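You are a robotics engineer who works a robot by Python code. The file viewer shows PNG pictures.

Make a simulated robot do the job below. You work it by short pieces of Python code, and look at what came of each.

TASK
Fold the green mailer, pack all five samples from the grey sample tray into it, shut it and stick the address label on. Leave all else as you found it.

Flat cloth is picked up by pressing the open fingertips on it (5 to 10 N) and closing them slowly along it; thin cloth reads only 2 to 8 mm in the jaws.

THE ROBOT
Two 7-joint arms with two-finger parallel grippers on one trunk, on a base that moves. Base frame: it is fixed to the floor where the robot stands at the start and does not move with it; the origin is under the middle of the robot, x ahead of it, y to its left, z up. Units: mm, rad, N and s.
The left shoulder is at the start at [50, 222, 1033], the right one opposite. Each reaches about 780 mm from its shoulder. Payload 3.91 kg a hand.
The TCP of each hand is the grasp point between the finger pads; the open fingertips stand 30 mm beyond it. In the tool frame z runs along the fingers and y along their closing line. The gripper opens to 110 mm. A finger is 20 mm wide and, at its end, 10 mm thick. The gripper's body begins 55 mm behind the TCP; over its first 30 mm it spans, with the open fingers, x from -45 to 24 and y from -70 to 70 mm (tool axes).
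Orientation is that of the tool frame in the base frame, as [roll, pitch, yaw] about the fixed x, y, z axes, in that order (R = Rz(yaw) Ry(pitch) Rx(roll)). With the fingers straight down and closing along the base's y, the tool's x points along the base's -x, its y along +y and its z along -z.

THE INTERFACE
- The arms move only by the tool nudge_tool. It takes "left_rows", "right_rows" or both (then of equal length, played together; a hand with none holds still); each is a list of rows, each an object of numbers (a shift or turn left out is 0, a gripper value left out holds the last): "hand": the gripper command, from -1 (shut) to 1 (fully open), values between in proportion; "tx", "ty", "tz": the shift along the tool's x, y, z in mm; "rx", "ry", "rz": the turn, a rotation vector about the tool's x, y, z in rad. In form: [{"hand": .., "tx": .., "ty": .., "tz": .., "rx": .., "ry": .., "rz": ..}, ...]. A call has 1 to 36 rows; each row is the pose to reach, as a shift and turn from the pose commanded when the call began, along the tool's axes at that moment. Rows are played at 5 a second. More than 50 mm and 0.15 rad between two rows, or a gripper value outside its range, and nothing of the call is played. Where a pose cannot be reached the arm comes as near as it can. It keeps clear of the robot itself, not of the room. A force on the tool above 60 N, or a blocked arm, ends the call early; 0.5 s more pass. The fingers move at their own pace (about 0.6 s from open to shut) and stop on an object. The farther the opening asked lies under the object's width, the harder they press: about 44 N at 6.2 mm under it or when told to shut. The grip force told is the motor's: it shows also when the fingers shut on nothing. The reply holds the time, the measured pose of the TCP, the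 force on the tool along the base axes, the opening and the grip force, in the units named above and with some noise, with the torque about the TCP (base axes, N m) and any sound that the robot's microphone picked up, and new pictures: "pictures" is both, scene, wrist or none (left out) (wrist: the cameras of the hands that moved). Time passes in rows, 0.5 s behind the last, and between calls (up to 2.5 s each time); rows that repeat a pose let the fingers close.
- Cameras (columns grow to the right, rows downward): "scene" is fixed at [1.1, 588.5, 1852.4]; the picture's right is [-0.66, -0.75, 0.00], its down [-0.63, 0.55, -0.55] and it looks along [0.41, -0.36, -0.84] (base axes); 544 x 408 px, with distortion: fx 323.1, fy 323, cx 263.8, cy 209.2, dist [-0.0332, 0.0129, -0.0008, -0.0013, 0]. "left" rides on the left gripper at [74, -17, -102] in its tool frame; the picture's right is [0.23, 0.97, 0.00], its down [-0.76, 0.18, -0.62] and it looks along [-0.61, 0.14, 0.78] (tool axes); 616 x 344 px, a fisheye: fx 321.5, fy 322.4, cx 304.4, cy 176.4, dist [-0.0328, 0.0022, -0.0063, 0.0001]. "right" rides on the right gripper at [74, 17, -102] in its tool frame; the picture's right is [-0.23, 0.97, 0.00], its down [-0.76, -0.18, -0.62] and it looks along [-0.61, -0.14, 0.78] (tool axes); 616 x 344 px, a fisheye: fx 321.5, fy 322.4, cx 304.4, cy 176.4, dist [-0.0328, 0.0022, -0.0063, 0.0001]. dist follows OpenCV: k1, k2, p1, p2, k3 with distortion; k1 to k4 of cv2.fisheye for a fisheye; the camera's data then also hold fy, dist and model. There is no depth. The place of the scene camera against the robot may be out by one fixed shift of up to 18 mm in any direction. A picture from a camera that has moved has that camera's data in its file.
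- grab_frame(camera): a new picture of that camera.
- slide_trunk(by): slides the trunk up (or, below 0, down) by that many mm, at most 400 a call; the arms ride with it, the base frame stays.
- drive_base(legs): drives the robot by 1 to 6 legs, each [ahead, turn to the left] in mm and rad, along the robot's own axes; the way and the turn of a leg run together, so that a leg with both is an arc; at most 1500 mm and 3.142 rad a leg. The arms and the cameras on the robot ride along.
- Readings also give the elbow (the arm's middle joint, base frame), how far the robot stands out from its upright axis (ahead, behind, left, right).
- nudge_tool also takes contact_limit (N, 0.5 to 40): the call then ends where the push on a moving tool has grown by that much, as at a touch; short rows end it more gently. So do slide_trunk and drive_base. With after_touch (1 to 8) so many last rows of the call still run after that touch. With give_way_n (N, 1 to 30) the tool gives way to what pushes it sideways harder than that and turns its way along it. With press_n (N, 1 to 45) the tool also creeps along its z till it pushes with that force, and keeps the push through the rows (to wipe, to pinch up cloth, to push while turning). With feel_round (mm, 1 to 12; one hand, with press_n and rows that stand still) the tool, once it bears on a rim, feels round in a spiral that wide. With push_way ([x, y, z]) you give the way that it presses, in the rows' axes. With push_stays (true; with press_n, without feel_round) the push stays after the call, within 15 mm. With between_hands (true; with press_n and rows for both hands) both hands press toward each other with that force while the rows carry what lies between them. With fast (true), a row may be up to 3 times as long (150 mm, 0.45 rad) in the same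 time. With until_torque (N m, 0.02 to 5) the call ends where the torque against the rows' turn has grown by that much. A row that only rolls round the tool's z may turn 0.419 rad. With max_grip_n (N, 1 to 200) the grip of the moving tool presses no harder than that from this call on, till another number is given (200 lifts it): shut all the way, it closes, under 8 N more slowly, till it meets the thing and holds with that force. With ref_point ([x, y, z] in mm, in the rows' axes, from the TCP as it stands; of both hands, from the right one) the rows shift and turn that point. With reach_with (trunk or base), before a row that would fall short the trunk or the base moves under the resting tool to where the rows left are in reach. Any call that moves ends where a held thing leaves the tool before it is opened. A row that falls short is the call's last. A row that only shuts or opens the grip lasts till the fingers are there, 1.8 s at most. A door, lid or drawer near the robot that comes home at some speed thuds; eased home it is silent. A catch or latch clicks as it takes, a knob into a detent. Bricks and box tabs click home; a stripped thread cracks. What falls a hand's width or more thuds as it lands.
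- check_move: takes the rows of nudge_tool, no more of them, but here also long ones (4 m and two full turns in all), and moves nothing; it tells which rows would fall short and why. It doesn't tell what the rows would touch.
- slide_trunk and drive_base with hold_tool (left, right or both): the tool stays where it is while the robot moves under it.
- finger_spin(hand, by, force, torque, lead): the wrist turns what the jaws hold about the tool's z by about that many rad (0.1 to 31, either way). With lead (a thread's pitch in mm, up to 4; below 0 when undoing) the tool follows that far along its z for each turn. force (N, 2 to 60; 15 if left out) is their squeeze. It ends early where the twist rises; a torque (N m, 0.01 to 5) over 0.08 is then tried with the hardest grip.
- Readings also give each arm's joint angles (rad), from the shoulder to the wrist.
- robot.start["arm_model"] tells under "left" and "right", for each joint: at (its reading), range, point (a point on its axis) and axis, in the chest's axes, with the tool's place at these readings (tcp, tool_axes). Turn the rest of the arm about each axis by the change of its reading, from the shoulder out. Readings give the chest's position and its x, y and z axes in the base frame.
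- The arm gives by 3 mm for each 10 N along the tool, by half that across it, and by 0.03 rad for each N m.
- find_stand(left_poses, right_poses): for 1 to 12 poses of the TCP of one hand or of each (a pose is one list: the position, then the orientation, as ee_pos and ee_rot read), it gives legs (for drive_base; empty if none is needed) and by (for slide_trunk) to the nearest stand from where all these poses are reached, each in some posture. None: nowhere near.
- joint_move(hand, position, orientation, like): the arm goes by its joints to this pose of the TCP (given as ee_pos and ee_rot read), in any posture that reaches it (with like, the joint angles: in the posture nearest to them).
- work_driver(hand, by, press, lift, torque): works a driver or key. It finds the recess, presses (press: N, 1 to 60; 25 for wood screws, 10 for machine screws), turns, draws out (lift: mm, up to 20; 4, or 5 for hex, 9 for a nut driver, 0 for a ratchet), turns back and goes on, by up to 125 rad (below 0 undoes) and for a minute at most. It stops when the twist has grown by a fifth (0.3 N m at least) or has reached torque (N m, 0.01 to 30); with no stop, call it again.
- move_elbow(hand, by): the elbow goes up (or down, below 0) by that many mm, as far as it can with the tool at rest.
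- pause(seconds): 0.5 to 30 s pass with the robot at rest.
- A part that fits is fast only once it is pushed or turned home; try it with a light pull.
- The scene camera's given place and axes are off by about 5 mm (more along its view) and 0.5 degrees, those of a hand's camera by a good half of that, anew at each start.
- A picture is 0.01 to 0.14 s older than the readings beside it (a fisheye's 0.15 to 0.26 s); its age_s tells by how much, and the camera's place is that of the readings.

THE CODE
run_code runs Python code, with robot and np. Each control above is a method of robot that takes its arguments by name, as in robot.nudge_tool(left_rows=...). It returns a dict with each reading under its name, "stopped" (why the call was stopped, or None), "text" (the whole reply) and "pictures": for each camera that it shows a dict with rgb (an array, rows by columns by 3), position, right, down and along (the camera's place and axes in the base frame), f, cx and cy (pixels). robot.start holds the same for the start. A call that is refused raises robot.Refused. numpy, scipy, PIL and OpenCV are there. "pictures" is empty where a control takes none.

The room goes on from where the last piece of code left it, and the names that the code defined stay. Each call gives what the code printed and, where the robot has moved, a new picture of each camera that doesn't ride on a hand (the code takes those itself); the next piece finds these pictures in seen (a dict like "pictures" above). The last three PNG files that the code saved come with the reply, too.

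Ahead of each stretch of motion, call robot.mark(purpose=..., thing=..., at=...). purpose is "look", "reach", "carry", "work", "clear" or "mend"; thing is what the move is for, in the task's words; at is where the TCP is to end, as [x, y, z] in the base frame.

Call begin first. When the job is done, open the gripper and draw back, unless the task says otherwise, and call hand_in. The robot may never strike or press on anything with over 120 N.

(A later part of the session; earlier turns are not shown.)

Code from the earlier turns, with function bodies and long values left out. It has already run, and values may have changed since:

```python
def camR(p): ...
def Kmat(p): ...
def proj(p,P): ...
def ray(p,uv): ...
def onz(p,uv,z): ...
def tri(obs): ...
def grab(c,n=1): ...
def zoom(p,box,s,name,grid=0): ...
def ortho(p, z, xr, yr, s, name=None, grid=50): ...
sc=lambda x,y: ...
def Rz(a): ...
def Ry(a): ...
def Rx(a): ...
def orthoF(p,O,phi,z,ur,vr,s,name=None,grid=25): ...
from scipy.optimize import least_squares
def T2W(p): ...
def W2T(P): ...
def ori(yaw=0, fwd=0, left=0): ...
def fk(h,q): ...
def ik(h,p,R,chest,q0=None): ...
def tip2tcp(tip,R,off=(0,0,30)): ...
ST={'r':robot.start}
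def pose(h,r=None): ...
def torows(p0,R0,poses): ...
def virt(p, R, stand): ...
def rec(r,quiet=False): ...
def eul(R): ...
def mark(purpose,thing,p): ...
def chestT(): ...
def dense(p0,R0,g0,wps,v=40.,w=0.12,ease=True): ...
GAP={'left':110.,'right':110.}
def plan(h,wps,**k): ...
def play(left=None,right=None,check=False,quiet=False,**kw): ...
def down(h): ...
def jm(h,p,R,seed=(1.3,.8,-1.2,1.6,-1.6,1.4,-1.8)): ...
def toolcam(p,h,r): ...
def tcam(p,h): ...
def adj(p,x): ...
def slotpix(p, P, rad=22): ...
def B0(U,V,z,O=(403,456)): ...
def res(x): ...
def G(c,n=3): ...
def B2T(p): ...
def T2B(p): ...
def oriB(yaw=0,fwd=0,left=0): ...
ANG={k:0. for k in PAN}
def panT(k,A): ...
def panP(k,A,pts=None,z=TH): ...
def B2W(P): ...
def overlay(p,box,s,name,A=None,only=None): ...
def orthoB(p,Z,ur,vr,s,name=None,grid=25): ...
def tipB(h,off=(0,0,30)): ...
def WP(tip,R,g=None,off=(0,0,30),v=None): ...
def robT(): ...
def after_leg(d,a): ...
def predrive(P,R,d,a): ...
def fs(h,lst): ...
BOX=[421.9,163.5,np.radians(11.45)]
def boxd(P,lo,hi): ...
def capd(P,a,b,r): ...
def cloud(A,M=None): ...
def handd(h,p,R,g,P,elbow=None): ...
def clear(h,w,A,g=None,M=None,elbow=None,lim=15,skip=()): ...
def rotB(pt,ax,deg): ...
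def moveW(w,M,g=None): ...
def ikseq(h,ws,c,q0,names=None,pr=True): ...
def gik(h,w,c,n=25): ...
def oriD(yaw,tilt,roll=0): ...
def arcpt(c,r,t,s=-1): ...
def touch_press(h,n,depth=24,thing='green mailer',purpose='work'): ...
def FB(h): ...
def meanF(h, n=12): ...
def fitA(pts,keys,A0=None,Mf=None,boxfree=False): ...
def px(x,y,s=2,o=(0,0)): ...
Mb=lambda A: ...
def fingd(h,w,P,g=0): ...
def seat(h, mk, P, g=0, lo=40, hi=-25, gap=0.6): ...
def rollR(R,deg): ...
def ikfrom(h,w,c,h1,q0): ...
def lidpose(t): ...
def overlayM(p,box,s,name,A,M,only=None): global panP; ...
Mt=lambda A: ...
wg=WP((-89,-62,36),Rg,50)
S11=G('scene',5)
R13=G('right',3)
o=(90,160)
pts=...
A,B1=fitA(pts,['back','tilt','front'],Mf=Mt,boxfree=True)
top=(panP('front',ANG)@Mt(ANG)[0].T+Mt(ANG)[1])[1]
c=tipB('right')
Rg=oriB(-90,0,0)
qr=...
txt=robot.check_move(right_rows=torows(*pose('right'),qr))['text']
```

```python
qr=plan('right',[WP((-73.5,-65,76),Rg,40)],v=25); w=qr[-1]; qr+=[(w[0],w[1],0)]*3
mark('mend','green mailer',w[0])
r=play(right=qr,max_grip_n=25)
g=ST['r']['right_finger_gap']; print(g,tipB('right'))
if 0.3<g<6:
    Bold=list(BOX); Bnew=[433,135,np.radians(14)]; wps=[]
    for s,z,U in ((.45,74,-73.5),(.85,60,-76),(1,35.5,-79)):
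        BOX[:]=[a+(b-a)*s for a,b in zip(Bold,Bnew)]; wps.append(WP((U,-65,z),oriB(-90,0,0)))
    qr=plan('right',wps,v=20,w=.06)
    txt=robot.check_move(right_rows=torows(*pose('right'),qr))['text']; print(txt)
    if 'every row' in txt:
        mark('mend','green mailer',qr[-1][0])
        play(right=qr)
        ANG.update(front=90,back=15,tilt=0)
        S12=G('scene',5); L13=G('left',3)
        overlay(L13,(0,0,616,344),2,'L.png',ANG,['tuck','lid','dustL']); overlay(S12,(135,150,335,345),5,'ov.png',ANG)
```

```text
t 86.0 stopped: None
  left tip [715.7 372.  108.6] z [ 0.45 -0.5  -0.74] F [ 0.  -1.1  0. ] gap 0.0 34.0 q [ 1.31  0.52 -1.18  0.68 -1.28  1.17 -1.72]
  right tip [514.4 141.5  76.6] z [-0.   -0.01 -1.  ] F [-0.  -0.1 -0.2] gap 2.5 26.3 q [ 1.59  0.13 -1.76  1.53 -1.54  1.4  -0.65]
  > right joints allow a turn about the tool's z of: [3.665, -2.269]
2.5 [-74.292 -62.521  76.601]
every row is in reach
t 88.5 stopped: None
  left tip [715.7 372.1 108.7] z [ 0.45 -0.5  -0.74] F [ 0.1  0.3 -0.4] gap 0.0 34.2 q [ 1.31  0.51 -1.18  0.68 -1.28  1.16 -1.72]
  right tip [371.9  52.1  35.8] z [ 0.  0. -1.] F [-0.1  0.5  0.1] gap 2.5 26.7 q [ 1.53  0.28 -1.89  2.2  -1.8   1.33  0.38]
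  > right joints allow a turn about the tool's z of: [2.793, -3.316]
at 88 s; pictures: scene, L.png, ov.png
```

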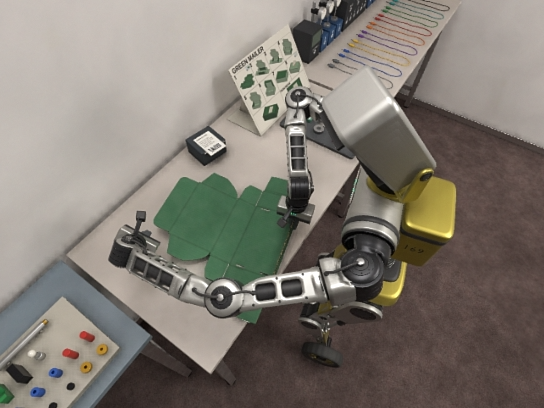

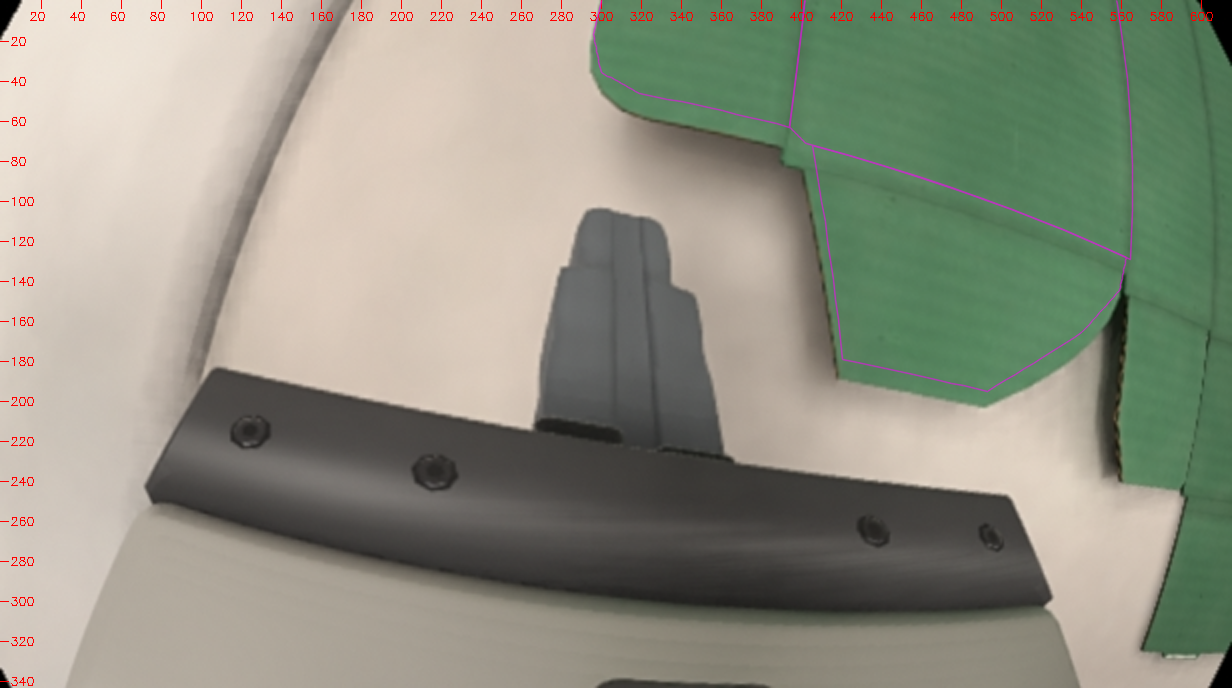

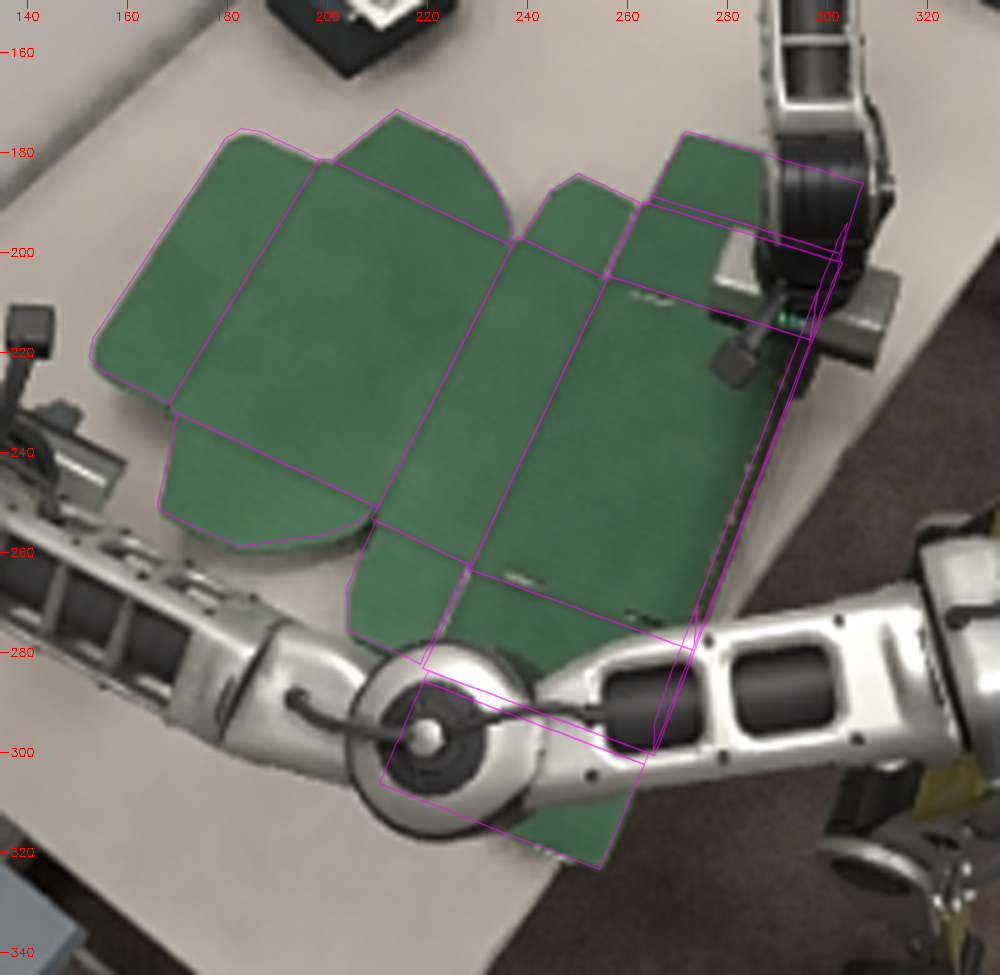

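```python
o=(135,150)
pts=[(L13,'lid',(306,109),px(780,147)),(L13,'dustL',(277,177),px(837,377)),(L13,'dustL',(220,177),px(984,406)),(L13,'ebL',(133,196),px(1122,482)),(L13,'inL',(72.5,274.5),px(1143,650)),
(S12,'inR',(72.5,-274.5),px(685,134,5,o)),(S12,'inL',(-72.5,274.5),px(601,867,5,o)),(S12,'dustR',(277,-177),px(396,113,5,o)),(S12,'dustL',(277,177),px(158,512,5,o))]
A,B1=fitA(pts,['back'],boxfree=True); BOX[:]=B1; ANG.update(A)
tl=ANG['back']+1.5
w0,_=lidpose(tl); t0=T2B(w0[0]+w0[1]@[0,0,30]); print(t0,clear('left',w0,ANG,lim=15))
ql=plan('left',[WP(t0+[0,30,8],w0[1],0),WP(t0+[0,14,-6],w0[1],0,v=12),(w0[0],w0[1],0,8)],v=25)
print([clear('left',w,ANG,lim=5) for w in ql])
txt=robot.check_move(left_rows=torows(*pose('left'),ql))['text']; print(txt)
if 'every row' in txt:
    mark('reach','lid of the green mailer',w0[0])
    play(left=ql)
    L14=G('left',3); overlay(L14,(0,0,616,344),2,'L.png',ANG,['tuck','lid','dustL'])
```

```text
{'back': np.float64(14.6)} box [433.5 138.7  14.5] res [ 1.6 -0.4 -0.3 -0.  -1.3 -0.3  0.5  0.   0.3 -0.1 -1.3 -0.2 -0.5  1.4 -1.6  0.3 -1.2  1. ]
[325.306 105.266  49.076] f+/lid:9 f+/tuck:-3 f-/tuck:-3 f+/dustL:14
['', '', '', '', '', 'f+/tuck:2 f-/tuck:1', 'f+/tuck:-3 f-/tuck:-3']
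every row is in reach
t 90.4 stopped: None
  left tip [721.6 321.4  48.9] z [ 0.44 -0.5  -0.75] F [-1.  -0.3 -0.8] gap 0.0 33.7 q [ 1.21  0.44 -1.2   0.7  -1.31  1.03 -1.69]
  right tip [371.4  52.5  36.4] z [ 0.  0. -1.] F [0.  0.  0.7] gap 2.5 26.7 q [ 1.53  0.28 -1.89  2.19 -1.8   1.33  0.38]
  > left joints allow a turn about the tool's z of: [1.222, -4.712]
at 90 s; pictures: scene, L.png
```

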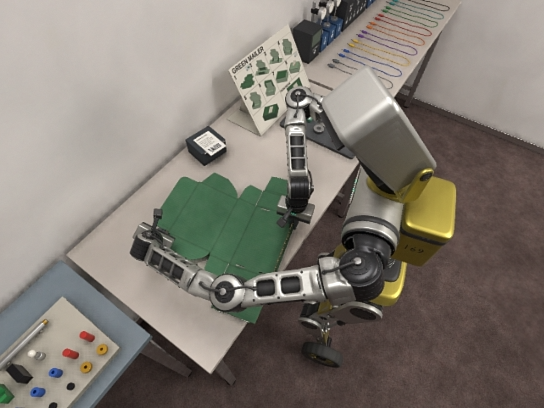

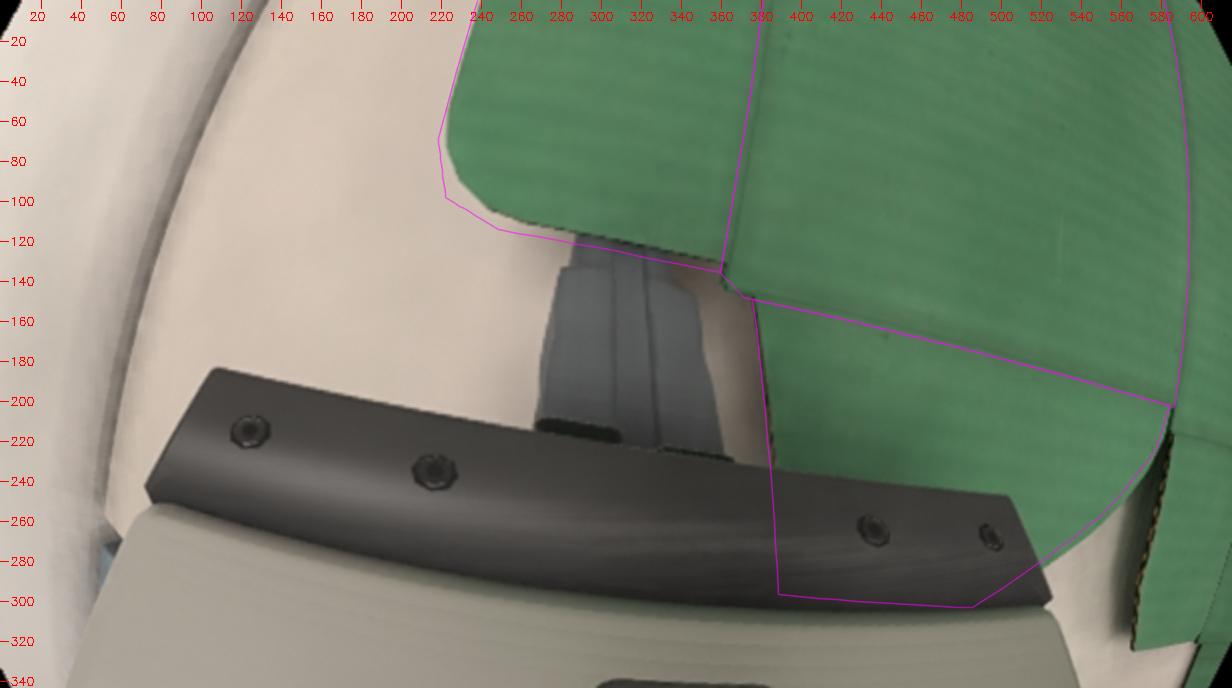

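```python
pL,RL=pose('left')
ql=[(pL+RL@[-1.5,0,5],RL,0),(pL+RL@[-1.5,0,11],RL,0),(pL+RL@[0,0,12]+[0,0,2],RL,0)]
Rg=oriB(-90,0,0); wR=WP((0,-242,18),rollR(oriB(0,0,24),-90),105)
c=tipB('right'); pR,RR=pose('right'); GAP['right']=0
qr=[(pR,RR,0)]*2+[WP(c+[-4,0,0],Rg,30),WP(c+[-9,0,0],Rg,60),WP(c+[-11,0,1],Rg,66)]
qr+=dense(qr[-1][0],Rg,66,[WP((-90,-70,105),Rg,70),WP((-40,-200,112),rollR(oriB(0,0,16),-90),95),WP((0,-242,50),wR[1],105),wR],v=36)
A=dict(ANG); A['front']=70
print([clear('right',w,A,lim=12) for w in qr[4:]])
txt=robot.check_move(right_rows=torows(pR,RR,qr))['text']; print(txt)
if 'every row' in txt:
    mark('reach','green mailer',wR[0]-[0,0,13])
    play(left=ql,right=qr,quiet=True,max_grip_n=200)
    ANG['front']=70
    touch_press('right',28,depth=20)
    L14=G('left',3); overlay(L14,(0,0,616,344),2,'L.png',ANG,['tuck','lid','dustL'])
    S13=G('scene',5); overlay(S13,(135,150,335,345),5,'ov.png',ANG)
```

```text
['', '', '', '', '', '', '', '', '', '', '', 'f+/inR:12 f-/inR:12']
every row is in reach
touch [   0.8 -242.1    7.9] True
t 96.2 stopped: None
  left tip [725.9 316.7  42.7] z [ 0.44 -0.5  -0.74] F [-0.1  0.5 -0.5] gap 0.0 34.1 q [ 1.2   0.39 -1.2   0.63 -1.3   1.02 -1.72]
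  right tip [495.2 -95.4   7.4] z [-0.1   0.4  -0.91] F [-2.8 -5.4 26.6] gap 105.2 0.1 q [ 1.31  1.2  -1.8   2.08 -1.59  0.88 -0.78]
  > right joints allow a turn about the tool's z of: [3.665, -2.094]
at 96 s; pictures: scene, L.png, ov.png
```

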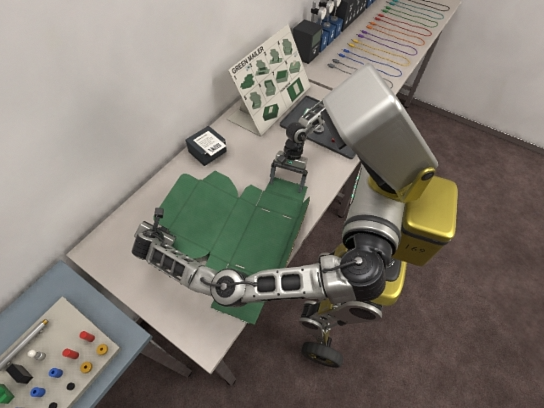

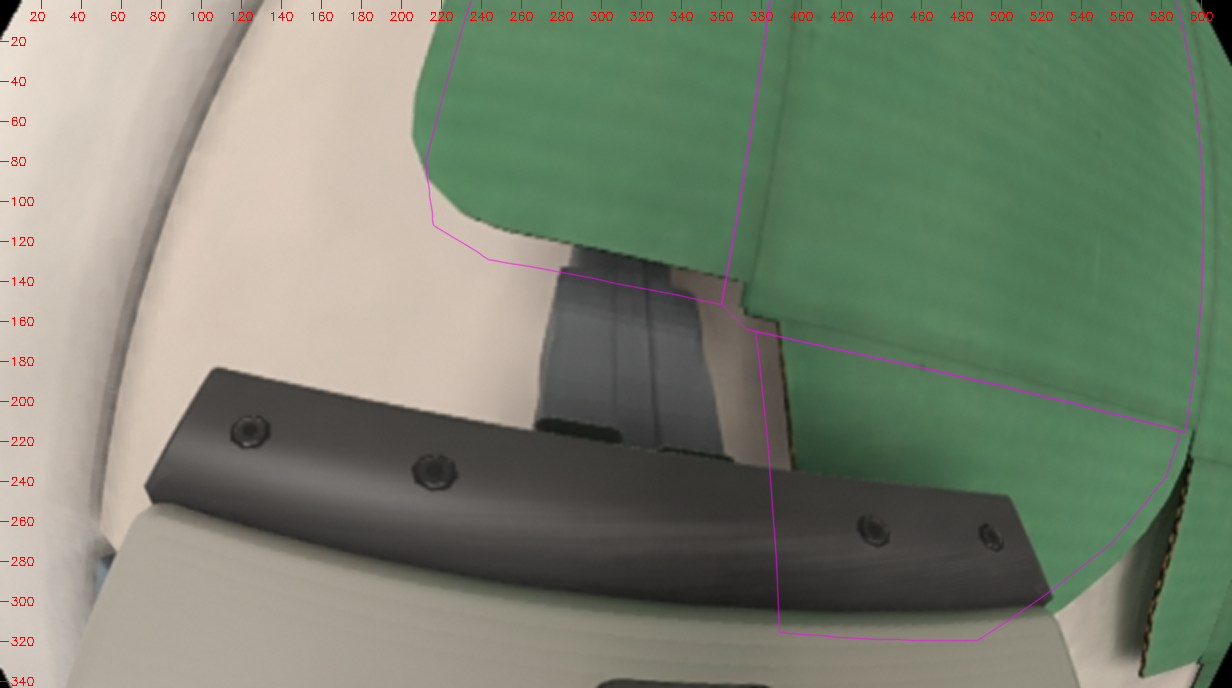

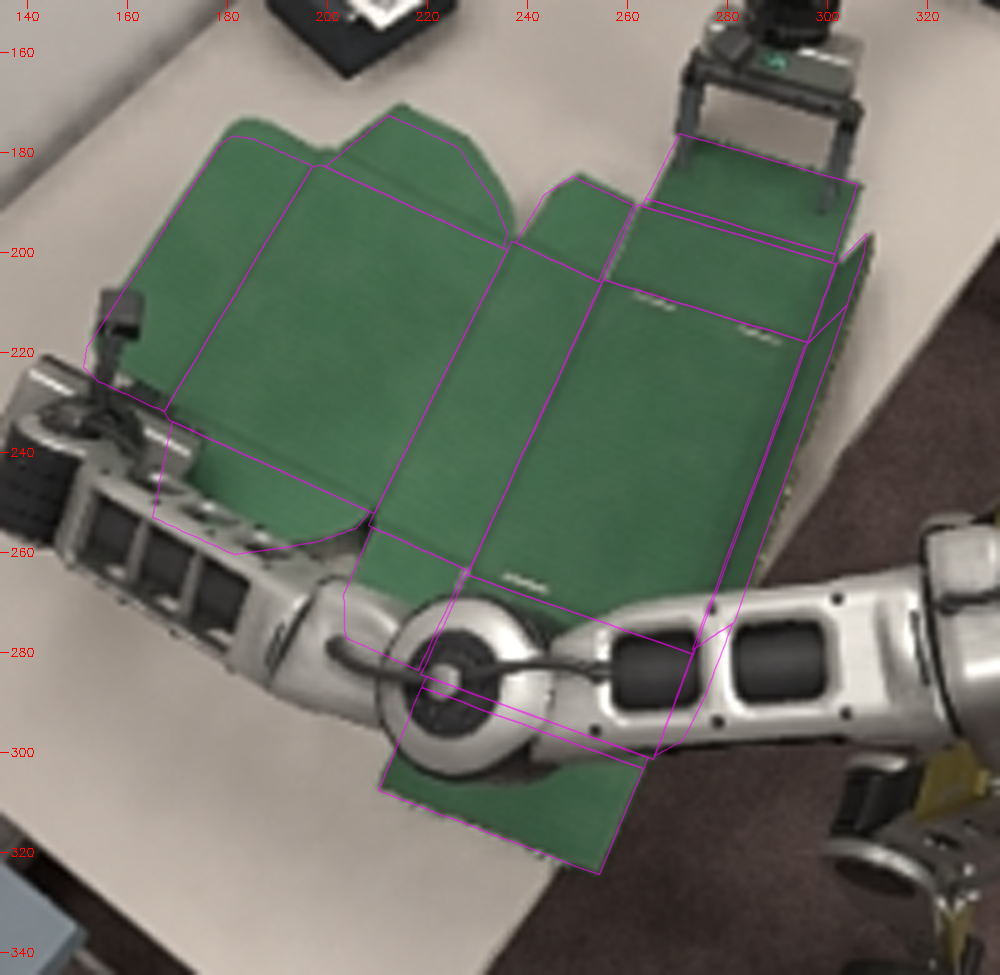

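```python
BOX[:]=[433.5,137.5,np.radians(14.2)]
print(tipB('left'))
def lidpose(t):
    A=dict(ANG); A['back']=t
    r_=np.interp(t,[0,110,125,140,155,168,178],[252,248,222,165,105,68,60]); V=np.interp(t,[16,55,100,125,150],[100,97,95,84,66])
    R=rollR(oriB(0,np.interp(t,[16,60,100,140,178],[22,5,-12,-18,0]),-np.interp(t,[16,50,110,150,178],[37,44,40,30,15])),90)
    e=np.array([np.cos(np.radians(t)),0,np.sin(np.radians(t))]); n=np.array([e[2],0,-e[0]])
    C=cloud(A); P=np.vstack([C[k] for k in ('tuck','lid','back','dustL')])
    return seat('left',lambda s:WP(np.array([79,V,2])+r_*e+s*n,R,0),P,lo=50),A
TS=[20,30,42,55,68,81,94,106,118,129,140,150]
LP=[lidpose(t) for t in TS]
ql=plan('left',[w for w,A in LP],v=27)
print(len(ql))
txt=robot.check_move(left_rows=torows(*pose('left'),ql))['text']; print(txt)
for t in (120,140,160,175):
    A=dict(ANG); A['back']=t; print(t,clear('right',pose('right')+(105,),A,elbow=W2T(ST['r']['right_elbow']),lim=20,skip=('inR','spR','table')))
if 'every row' in txt:
    mark('work','lid and back wall of the green mailer',ql[-1][0])
    play(left=ql+[ql[-1]]*2); print(FB('left'))
    A=dict(ANG); A['back']=150
    L15=G('left',3); overlay(L15,(0,0,616,344),2,'L.png',A,['tuck','lid','dustL','back','base'])
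    S14=G('scene',5); overlay(S14,(180,150,360,345),5,'ov.png',A)
```

```text
[327.438 102.     42.667]
24
every row is in reach
120 
140 
160 
175 
t 101.5 stopped: None
  left tip [390.5 194.   72.2] z [-0.07 -0.53 -0.84] F [-1.3  0.5  5. ] gap 0.0 34.0 q [ 1.1   1.02 -1.38  2.12 -1.42  1.17 -0.53]
  right tip [495.3 -95.1   7.5] z [-0.1   0.4  -0.91] F [-2.4 -5.3 27.9] gap 105.2 0.0 q [ 1.3   1.19 -1.8   2.08 -1.59  0.88 -0.78]
  > left joints allow a turn about the tool's z of: [2.443, -3.491]
[-1.145  0.831  5.   ]
at 102 s; pictures: scene, L.png, ov.png
```

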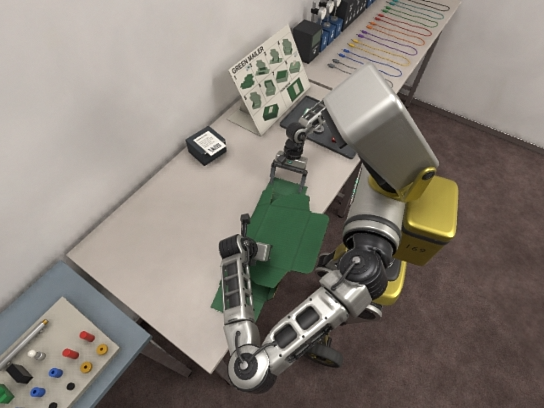

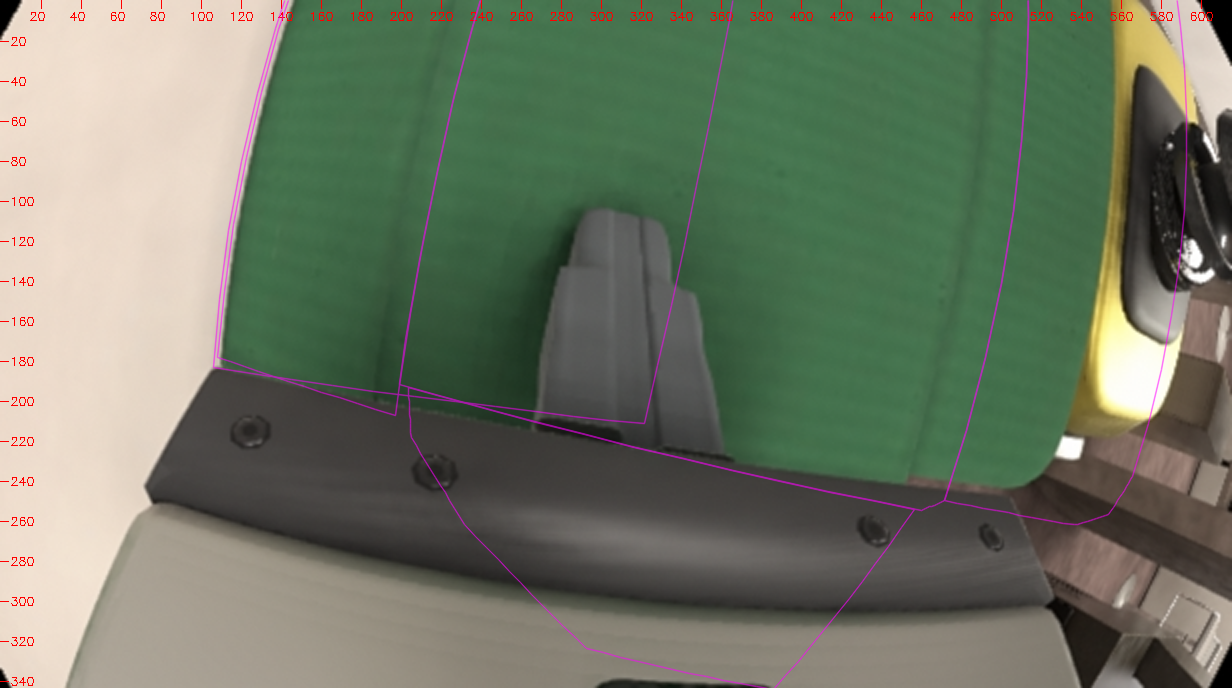

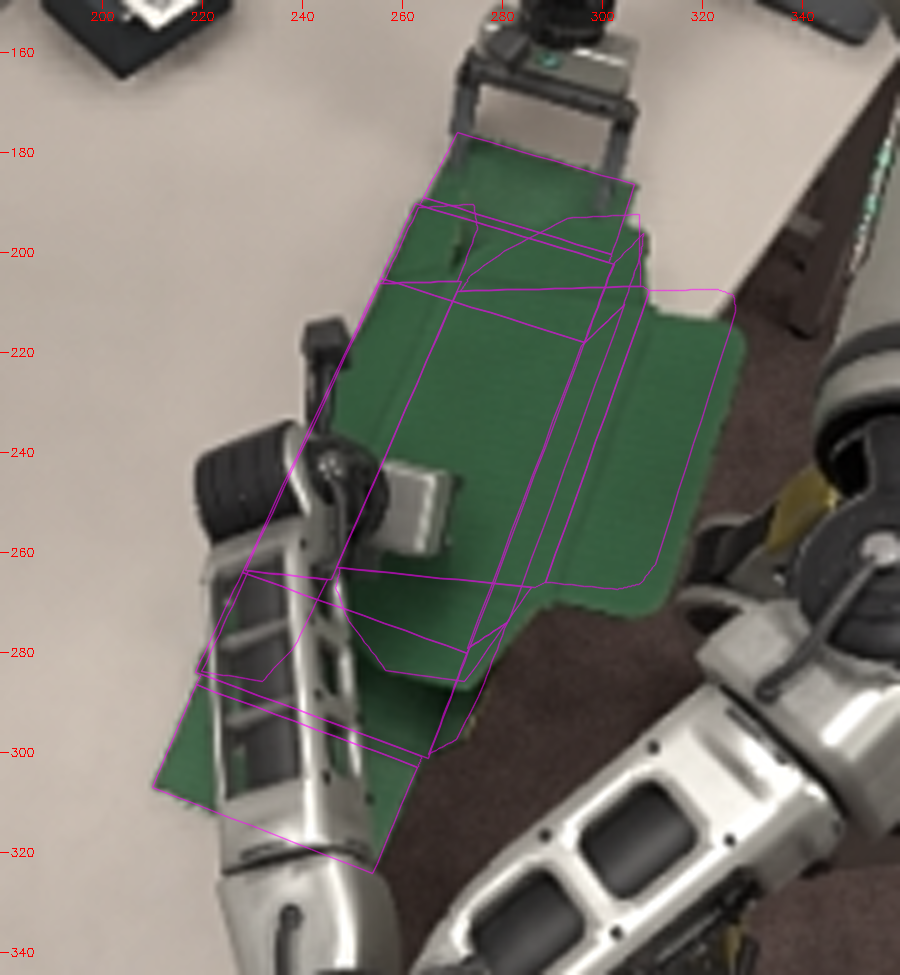

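```python
o=(180,150)
def fitL(pts,lines,keys,A0=None,boxfree=False):
    # lines: (picture, panel, (U1,V1),(U2,V2), pixel) - the pixel lies on that edge
    A0=dict(A0 or ANG); B0_=list(BOX)
    def f(x):
        A=dict(A0); A.update(zip(keys,x[:len(keys)])); out=[]
        if boxfree: BOX[:]=[B0_[0]+x[-3],B0_[1]+x[-2],B0_[2]+x[-1]/100]
        for p,k,uv,q in pts: out+=list(proj(p,B2W(panP(k,A,[uv],2.2)))[0]-q)
        for p,k,a,b,q in lines:
            P=B2W(panP(k,A,[a,b],2.2))-p['position']; n=np.cross(P[0],P[1]); n/=np.linalg.norm(n); out.append(322*ray(p,q)[0]@n)
        return np.r_[out,0.002*(x[:len(keys)]-[A0[k] for k in keys])]
    s=least_squares(f,[A0[k]+.01 for k in keys]+([0.01]*3 if boxfree else [])); f(s.x)
    B1=list(BOX); BOX[:]=B0_
    print({k:float(round(v,1)) for k,v in zip(keys,s.x)},'box',np.round([B1[0],B1[1],np.degrees(B1[2])],1),'res',s.fun[:2*len(pts)+len(lines)].round(1))
    A=dict(A0); A.update(zip(keys,s.x)); return A,B1
A0=dict(ANG); A0['back']=140; A0['lid']=15
A,_=fitL([(L15,'lid',(306,109),px(908,483)),(S14,'lid',(306,-111),px(653,312,5,o)),(S14,'lid',(306,111),px(541,603,5,o))],
 [(L15,'lid',(152,0),(152,100),px(405,180)),(L15,'lid',(152,0),(152,100),px(380,380)),(L15,'lid',(306,0),(306,100),px(985,150)),(L15,'tuck',(372,0),(372,80),px(1112,150))],['back','lid','tuck'],A0)
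print(tipB('left'),panP('lid',A))
```

```text
{'back': 140.8, 'lid': 20.6, 'tuck': 6.7} box [433.5 137.5  14.2] res [ 2.4 -2.7  0.2 -1.5  1.8 -0.8  1.9 -2.6 -0.6  0. ]
[-27.866  65.303  72.2  ] [[  22.019 -113.      46.258]
 [-118.202 -113.      93.609]
 [-123.887 -109.      95.528]
 [-123.887  109.      95.528]
 [-118.202  113.      93.609]
 [  22.019  113.      46.258]]
at 102 s; pictures: none, as the robot has not moved
```

```python
def backpose(t,r_,lid,V=65,f=-10,l=22):
    A=dict(ANG); A['back']=t; A['lid']=lid
    R=rollR(oriB(0,f,-l),90)
    e=np.array([np.cos(np.radians(t)),0,np.sin(np.radians(t))]); n=np.array([e[2],0,-e[0]])
    C=cloud(A); P=np.vstack([C[k] for k in ('lid','back')])
    return seat('left',lambda s:WP(np.array([79,V,2])+r_*e+s*n,R,0),P,lo=40,hi=-40)
ws=[backpose(140,95,15,f=-14,l=27),backpose(141,62,9),backpose(150,60,9,f=-6,l=18)]
print([T2B(w[0]+w[1]@[0,0,30]).round() for w in ws])
ql=plan('left',ws,v=14); ql+=[ql[-1]]*3
mark('work','back wall of the green mailer',ql[-1][0])
play(left=ql); print(FB('left'),tipB('left'))
L16=G('left',3); A=dict(ANG); A.update(back=150,lid=9); overlay(L16,(0,0,616,344),2,'L.png',A,['tuck','lid','dustL','back','base'])
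R15=G('right',3); overlay(R15,(0,0,616,344),2,'R.png',A,['back','base','ebR','outR','efR','dustR'])
```

```text
[array([ 6., 65., 62.]), array([33., 65., 44.]), array([29., 65., 35.])]
t 103.8 stopped: None
  left tip [445.  204.7  48.5] z [-0.03 -0.33 -0.94] F [-13.8  -0.5  35. ] gap 0.0 34.4 q [ 1.18  0.84 -1.44  1.96 -1.62  1.29 -0.48]
  right tip [495.8 -93.2   7.7] z [-0.09  0.41 -0.91] F [ 1.5 -2.7 29.4] gap 105.0 0.0 q [ 1.3   1.18 -1.8   2.07 -1.59  0.87 -0.76]
  > left joints allow a turn about the tool's z of: [2.443, -3.491]
[-13.489   2.939  35.   ] [27.622 62.343 48.531]
at 107 s; pictures: scene, L.png, R.png
```

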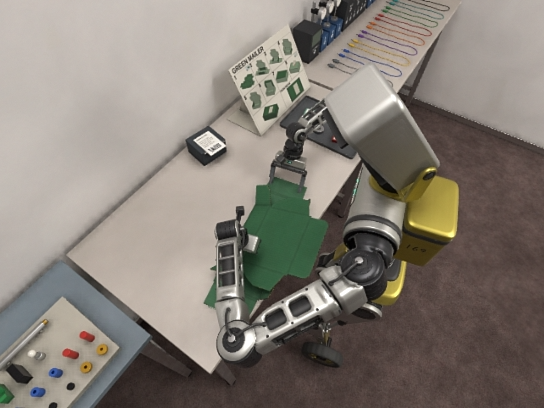

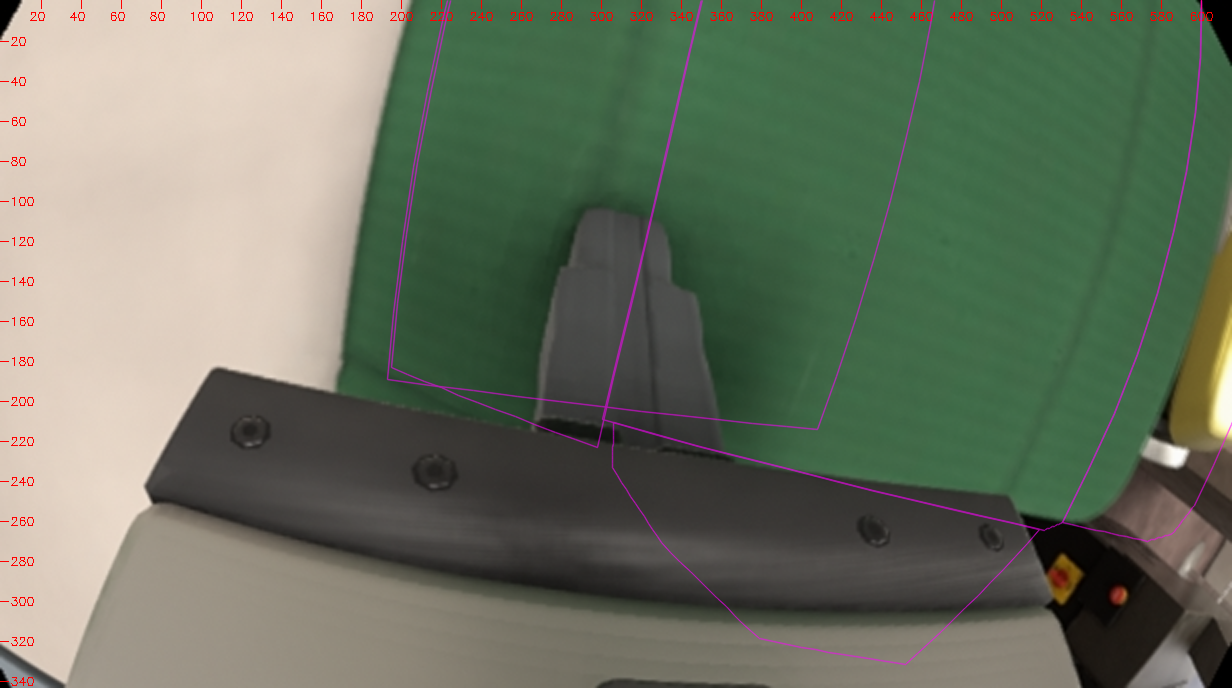

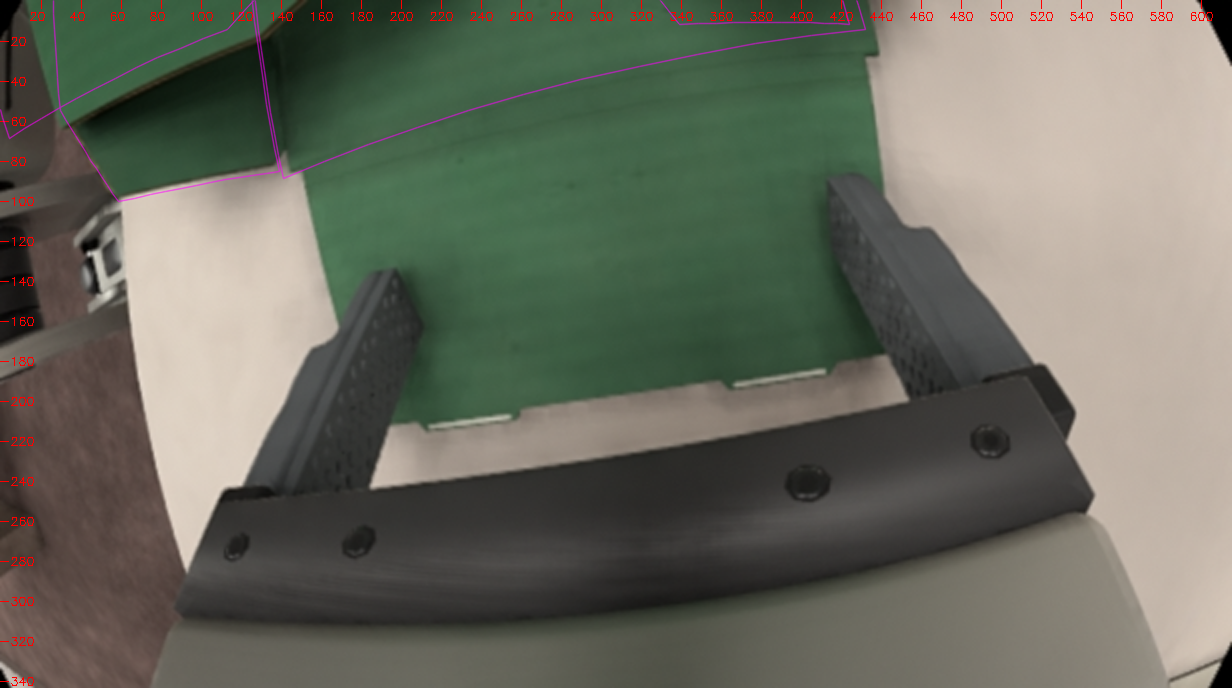

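```python
BASE={}
_pose=pose
def bpose(h): return BASE.get(h) or _pose(h)
def plan(h,wps,**k):
    p0,R0=bpose(h); return dense(p0,R0,GAP[h],wps,**k)
def reach_ok(h,q):
    t=robot.check_move(**{h+'_rows':torows(*bpose(h),q)})['text']
    if 'every row' not in t: print(t)
    return 'every row' in t
def play(left=None,right=None,check=False,quiet=False,**kw):
    d={h:q for h,q in (('left',left),('right',right)) if q}
    n=max(len(q) for q in d.values())
    a={h+'_rows':torows(*bpose(h),q+[q[-1]]*(n-len(q))) for h,q in d.items()}
    if check:
        print(n,'rows:',robot.check_move(**a)['text']); return
    r=robot.nudge_tool(**a,**kw)
    for h,q in d.items():
        BASE.pop(h,None)
        if q[-1][2] is not None: GAP[h]=q[-1][2]
        if r['stopped'] is None and 'press_n' not in kw and np.linalg.norm(r[h+'_contact_force'])>3: BASE[h]=(q[-1][0],q[-1][1])
    return rec(r,quiet)
BASE['left']=(ql[-1][0],ql[-1][1]); p,R=BASE['left']
mark('work','back wall of the green mailer',p+[0,0,12])
play(left=[(p+[1,0,6],R,0),(p+[2,0,11.5],R,0),(p+[2,0,11.5],R,0),(p+[2,0,11.5],R,0)]); print(FB('left'))
S15=G('scene',5); R15=G('right',3); L16=G('left',3); zoom(S15,(180,150,360,345),5,'S.png',20); zoom(R15,(0,0,616,344),2,'R.png')
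```

```text
t 108.6 stopped: None
  left tip [449.7 206.8  47.3] z [-0.02 -0.33 -0.95] F [-0.5 -2.4  3.5] gap 0.0 34.0 q [ 1.18  0.84 -1.44  1.96 -1.64  1.28 -0.47]
  right tip [495.8 -93.2   7.7] z [-0.09  0.4  -0.91] F [-2.4 -2.2 27.4] gap 105.0 0.1 q [ 1.3   1.19 -1.8   2.08 -1.6   0.87 -0.75]
  > left joints allow a turn about the tool's z of: [2.443, -3.491]
[-1.032 -2.169  3.5  ]
at 109 s; pictures: scene, S.png, R.png
```

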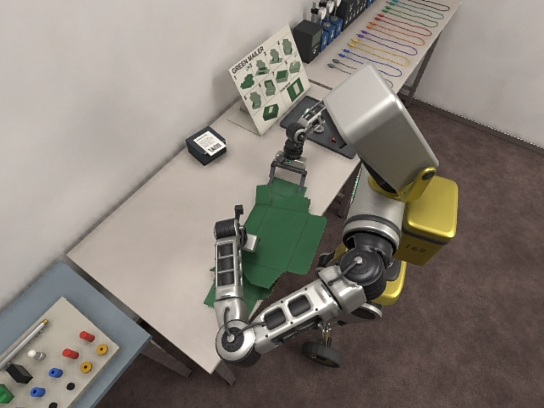

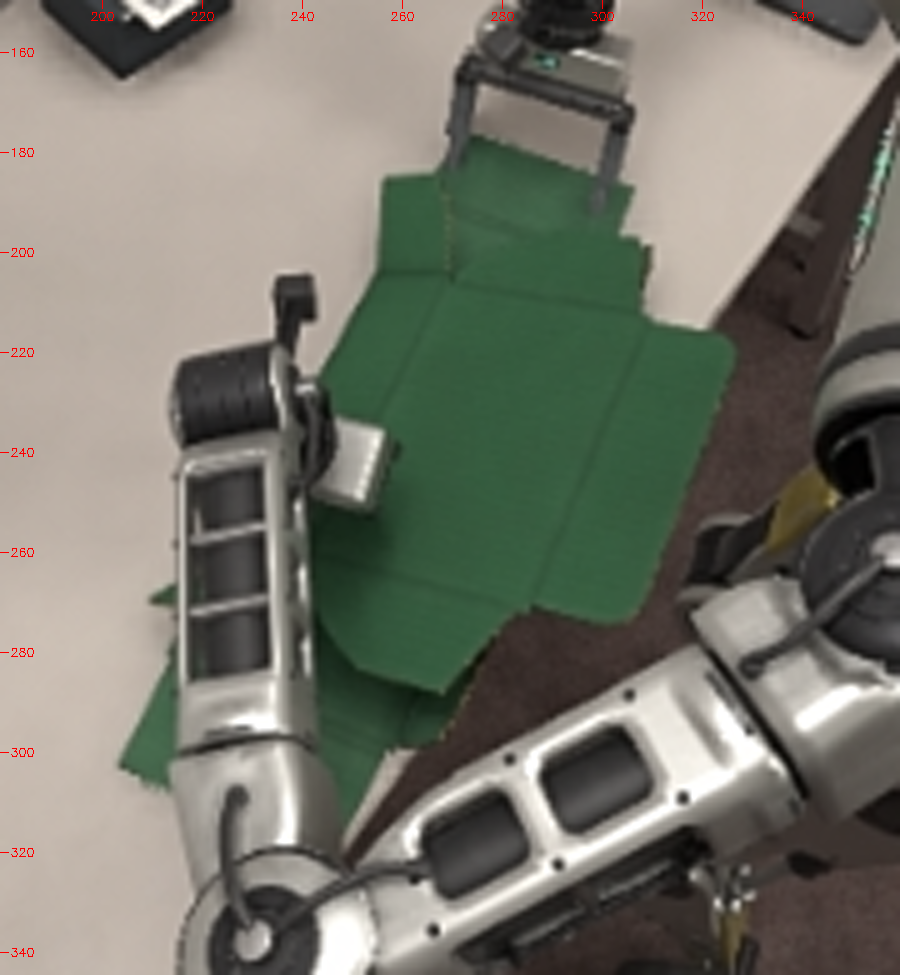

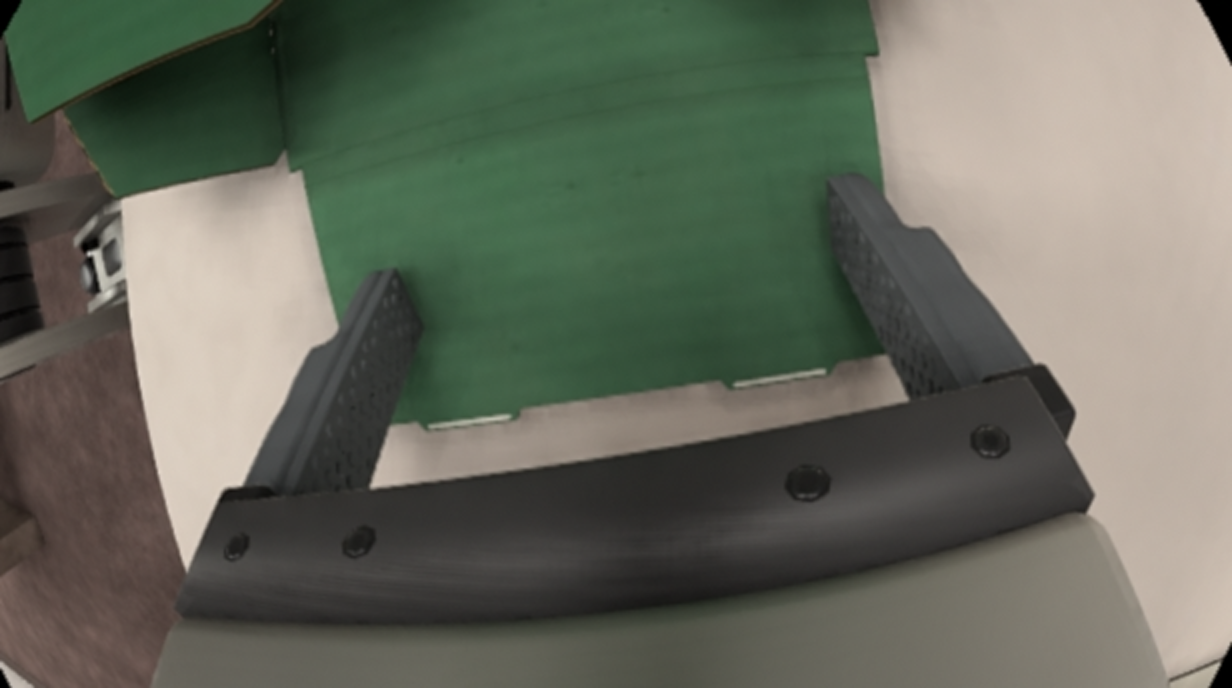

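```python
o=(180,150); A0=dict(ANG); A0.update(back=138,lid=20,ebR=-15,ebL=-15)
A,B1=fitL([(S15,'inL',(72.5,274.5),px(118,767,5,o)),(S15,'inR',(-72.5,-274.5),px(633,187,5,o)),(S15,'lid',(306,-111),px(644,318,5,o)),(S15,'lid',(306,111),px(533,605,5,o)),
 (S15,'dustL',(277,177),px(444,694,5,o)),(S15,'back',(152,-118),px(453,281,5,o)),(S15,'ebR',(82,-196),px(384,178,5,o)),(S15,'ebL',(82,196),px(148,601,5,o)),
 (R15,'outR',(79,-198),px(878,54)),(R15,'outR',(-79,-198),px(290,171))],[],['back','lid','ebR','ebL'],A0,True)
BOX[:]=B1; ANG.update(A)
for s in (2,8,8):
    r=rec(robot.pause(seconds=s),True); print(r['time'],FB('left'),r['left_wrist_torque'])
```

```text
{'back': 151.3, 'lid': 10.0, 'ebR': -34.4, 'ebL': -33.0} box [446.  137.5  11.4] res [ 0.3 -1.   0.4 -0.3  1.5 -0.  -0.4  0.1  0.3 -0.6 -0.1 -0.4  0.3 -1.   0.1 -0.   0.2 -0.4 -0.2 -0.1]
111.3 [-1.662 -1.431  4.1  ] [-0.07, 0.03, 0.04]
119.3 [ 0.06 -0.58  5.4 ] [-0.07, 0.05, 0.04]
127.3 [ 0.87  -0.737  5.3  ] [-0.05, 0.02, 0.01]
at 127 s; pictures: scene
```

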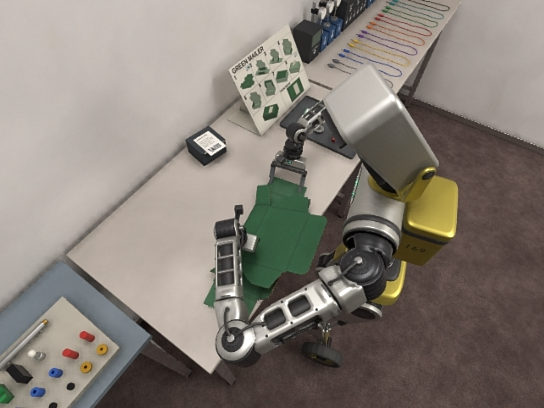

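```python
def lidpose2(t,lid=9):
    A=dict(ANG); A['back']=t; A['lid']=lid
    r_=np.interp(t,[0,100,115,130,142,152],[246,244,215,160,105,72]); V=np.interp(t,[55,100,125,150],[96,94,82,68])
    R=rollR(oriB(0,np.interp(t,[40,60,100,130,152],[10,4,-12,-16,-6]),-np.interp(t,[50,110,135,152],[42,40,30,20])),90)
    e=np.array([np.cos(np.radians(t)),0,np.sin(np.radians(t))]); n=np.array([e[2],0,-e[0]])
    C=cloud(A); P=np.vstack([C[k] for k in ('tuck','lid','back','dustL')])
    return seat('left',lambda s:WP(np.array([79,V,2])+r_*e+s*n,R,0),P,lo=50,hi=-60),A
LP=[lidpose2(t) for t in (143,132,120,107,94,81,68,56,47)]
print(tipB('left'),[T2B(w[0]+w[1]@[0,0,30]).round() for w,A in LP])
print([clear('left',w,A,lim=8,skip=[(k,'f') for k in ('tuck','lid','back')]) for w,A in LP])
ql=plan('left',[w for w,A in LP],v=30)
if reach_ok('left',ql):
    mark('work','lid and back wall of the green mailer',ql[-1][0])
    play(left=ql)
    A=dict(ANG); A.update(back=65,lid=5,ebL=-10,ebR=-10)
    S16=G('scene',5); overlay(S16,(150,125,330,330),5,'ov.png',A); L17=G('left',3); overlay(L17,(0,0,616,344),2,'L.png',A,['tuck','lid','dustL','back','ebL'])
    R16=G('right',3); overlay(R16,(0,0,616,344),2,'R.png',A,['ebR','efR','outR'])
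```

```text
[18.037 67.355 47.735] [array([-2., 72., 64.]), array([-26.,  78., 110.]), array([-31.,  84., 166.]), array([ -5.,  91., 217.]), array([ 46.,  94., 244.]), array([104.,  95., 245.]), array([166.,  95., 231.]), array([218.,  96., 204.]), array([250.,  96., 177.])]
['', '', '', '', '', '', '', '', '']
t 131.8 stopped: None
  left tip [673.7 279.7 176.5] z [ 0.23 -0.64 -0.73] F [-0.1 -0.5  0.5] gap 0.0 34.3 q [ 1.38  0.52 -1.18  0.91 -1.22  1.37 -1.36]
  right tip [495.7 -92.9   7.7] z [-0.1   0.4  -0.91] F [-0.2 -3.  26.3] gap 105.0 0.1 q [ 1.31  1.19 -1.8   2.08 -1.59  0.88 -0.76]
  > left joints allow a turn about the tool's z of: [1.571, -4.538]
at 132 s; pictures: scene, ov.png, L.png, R.png
```

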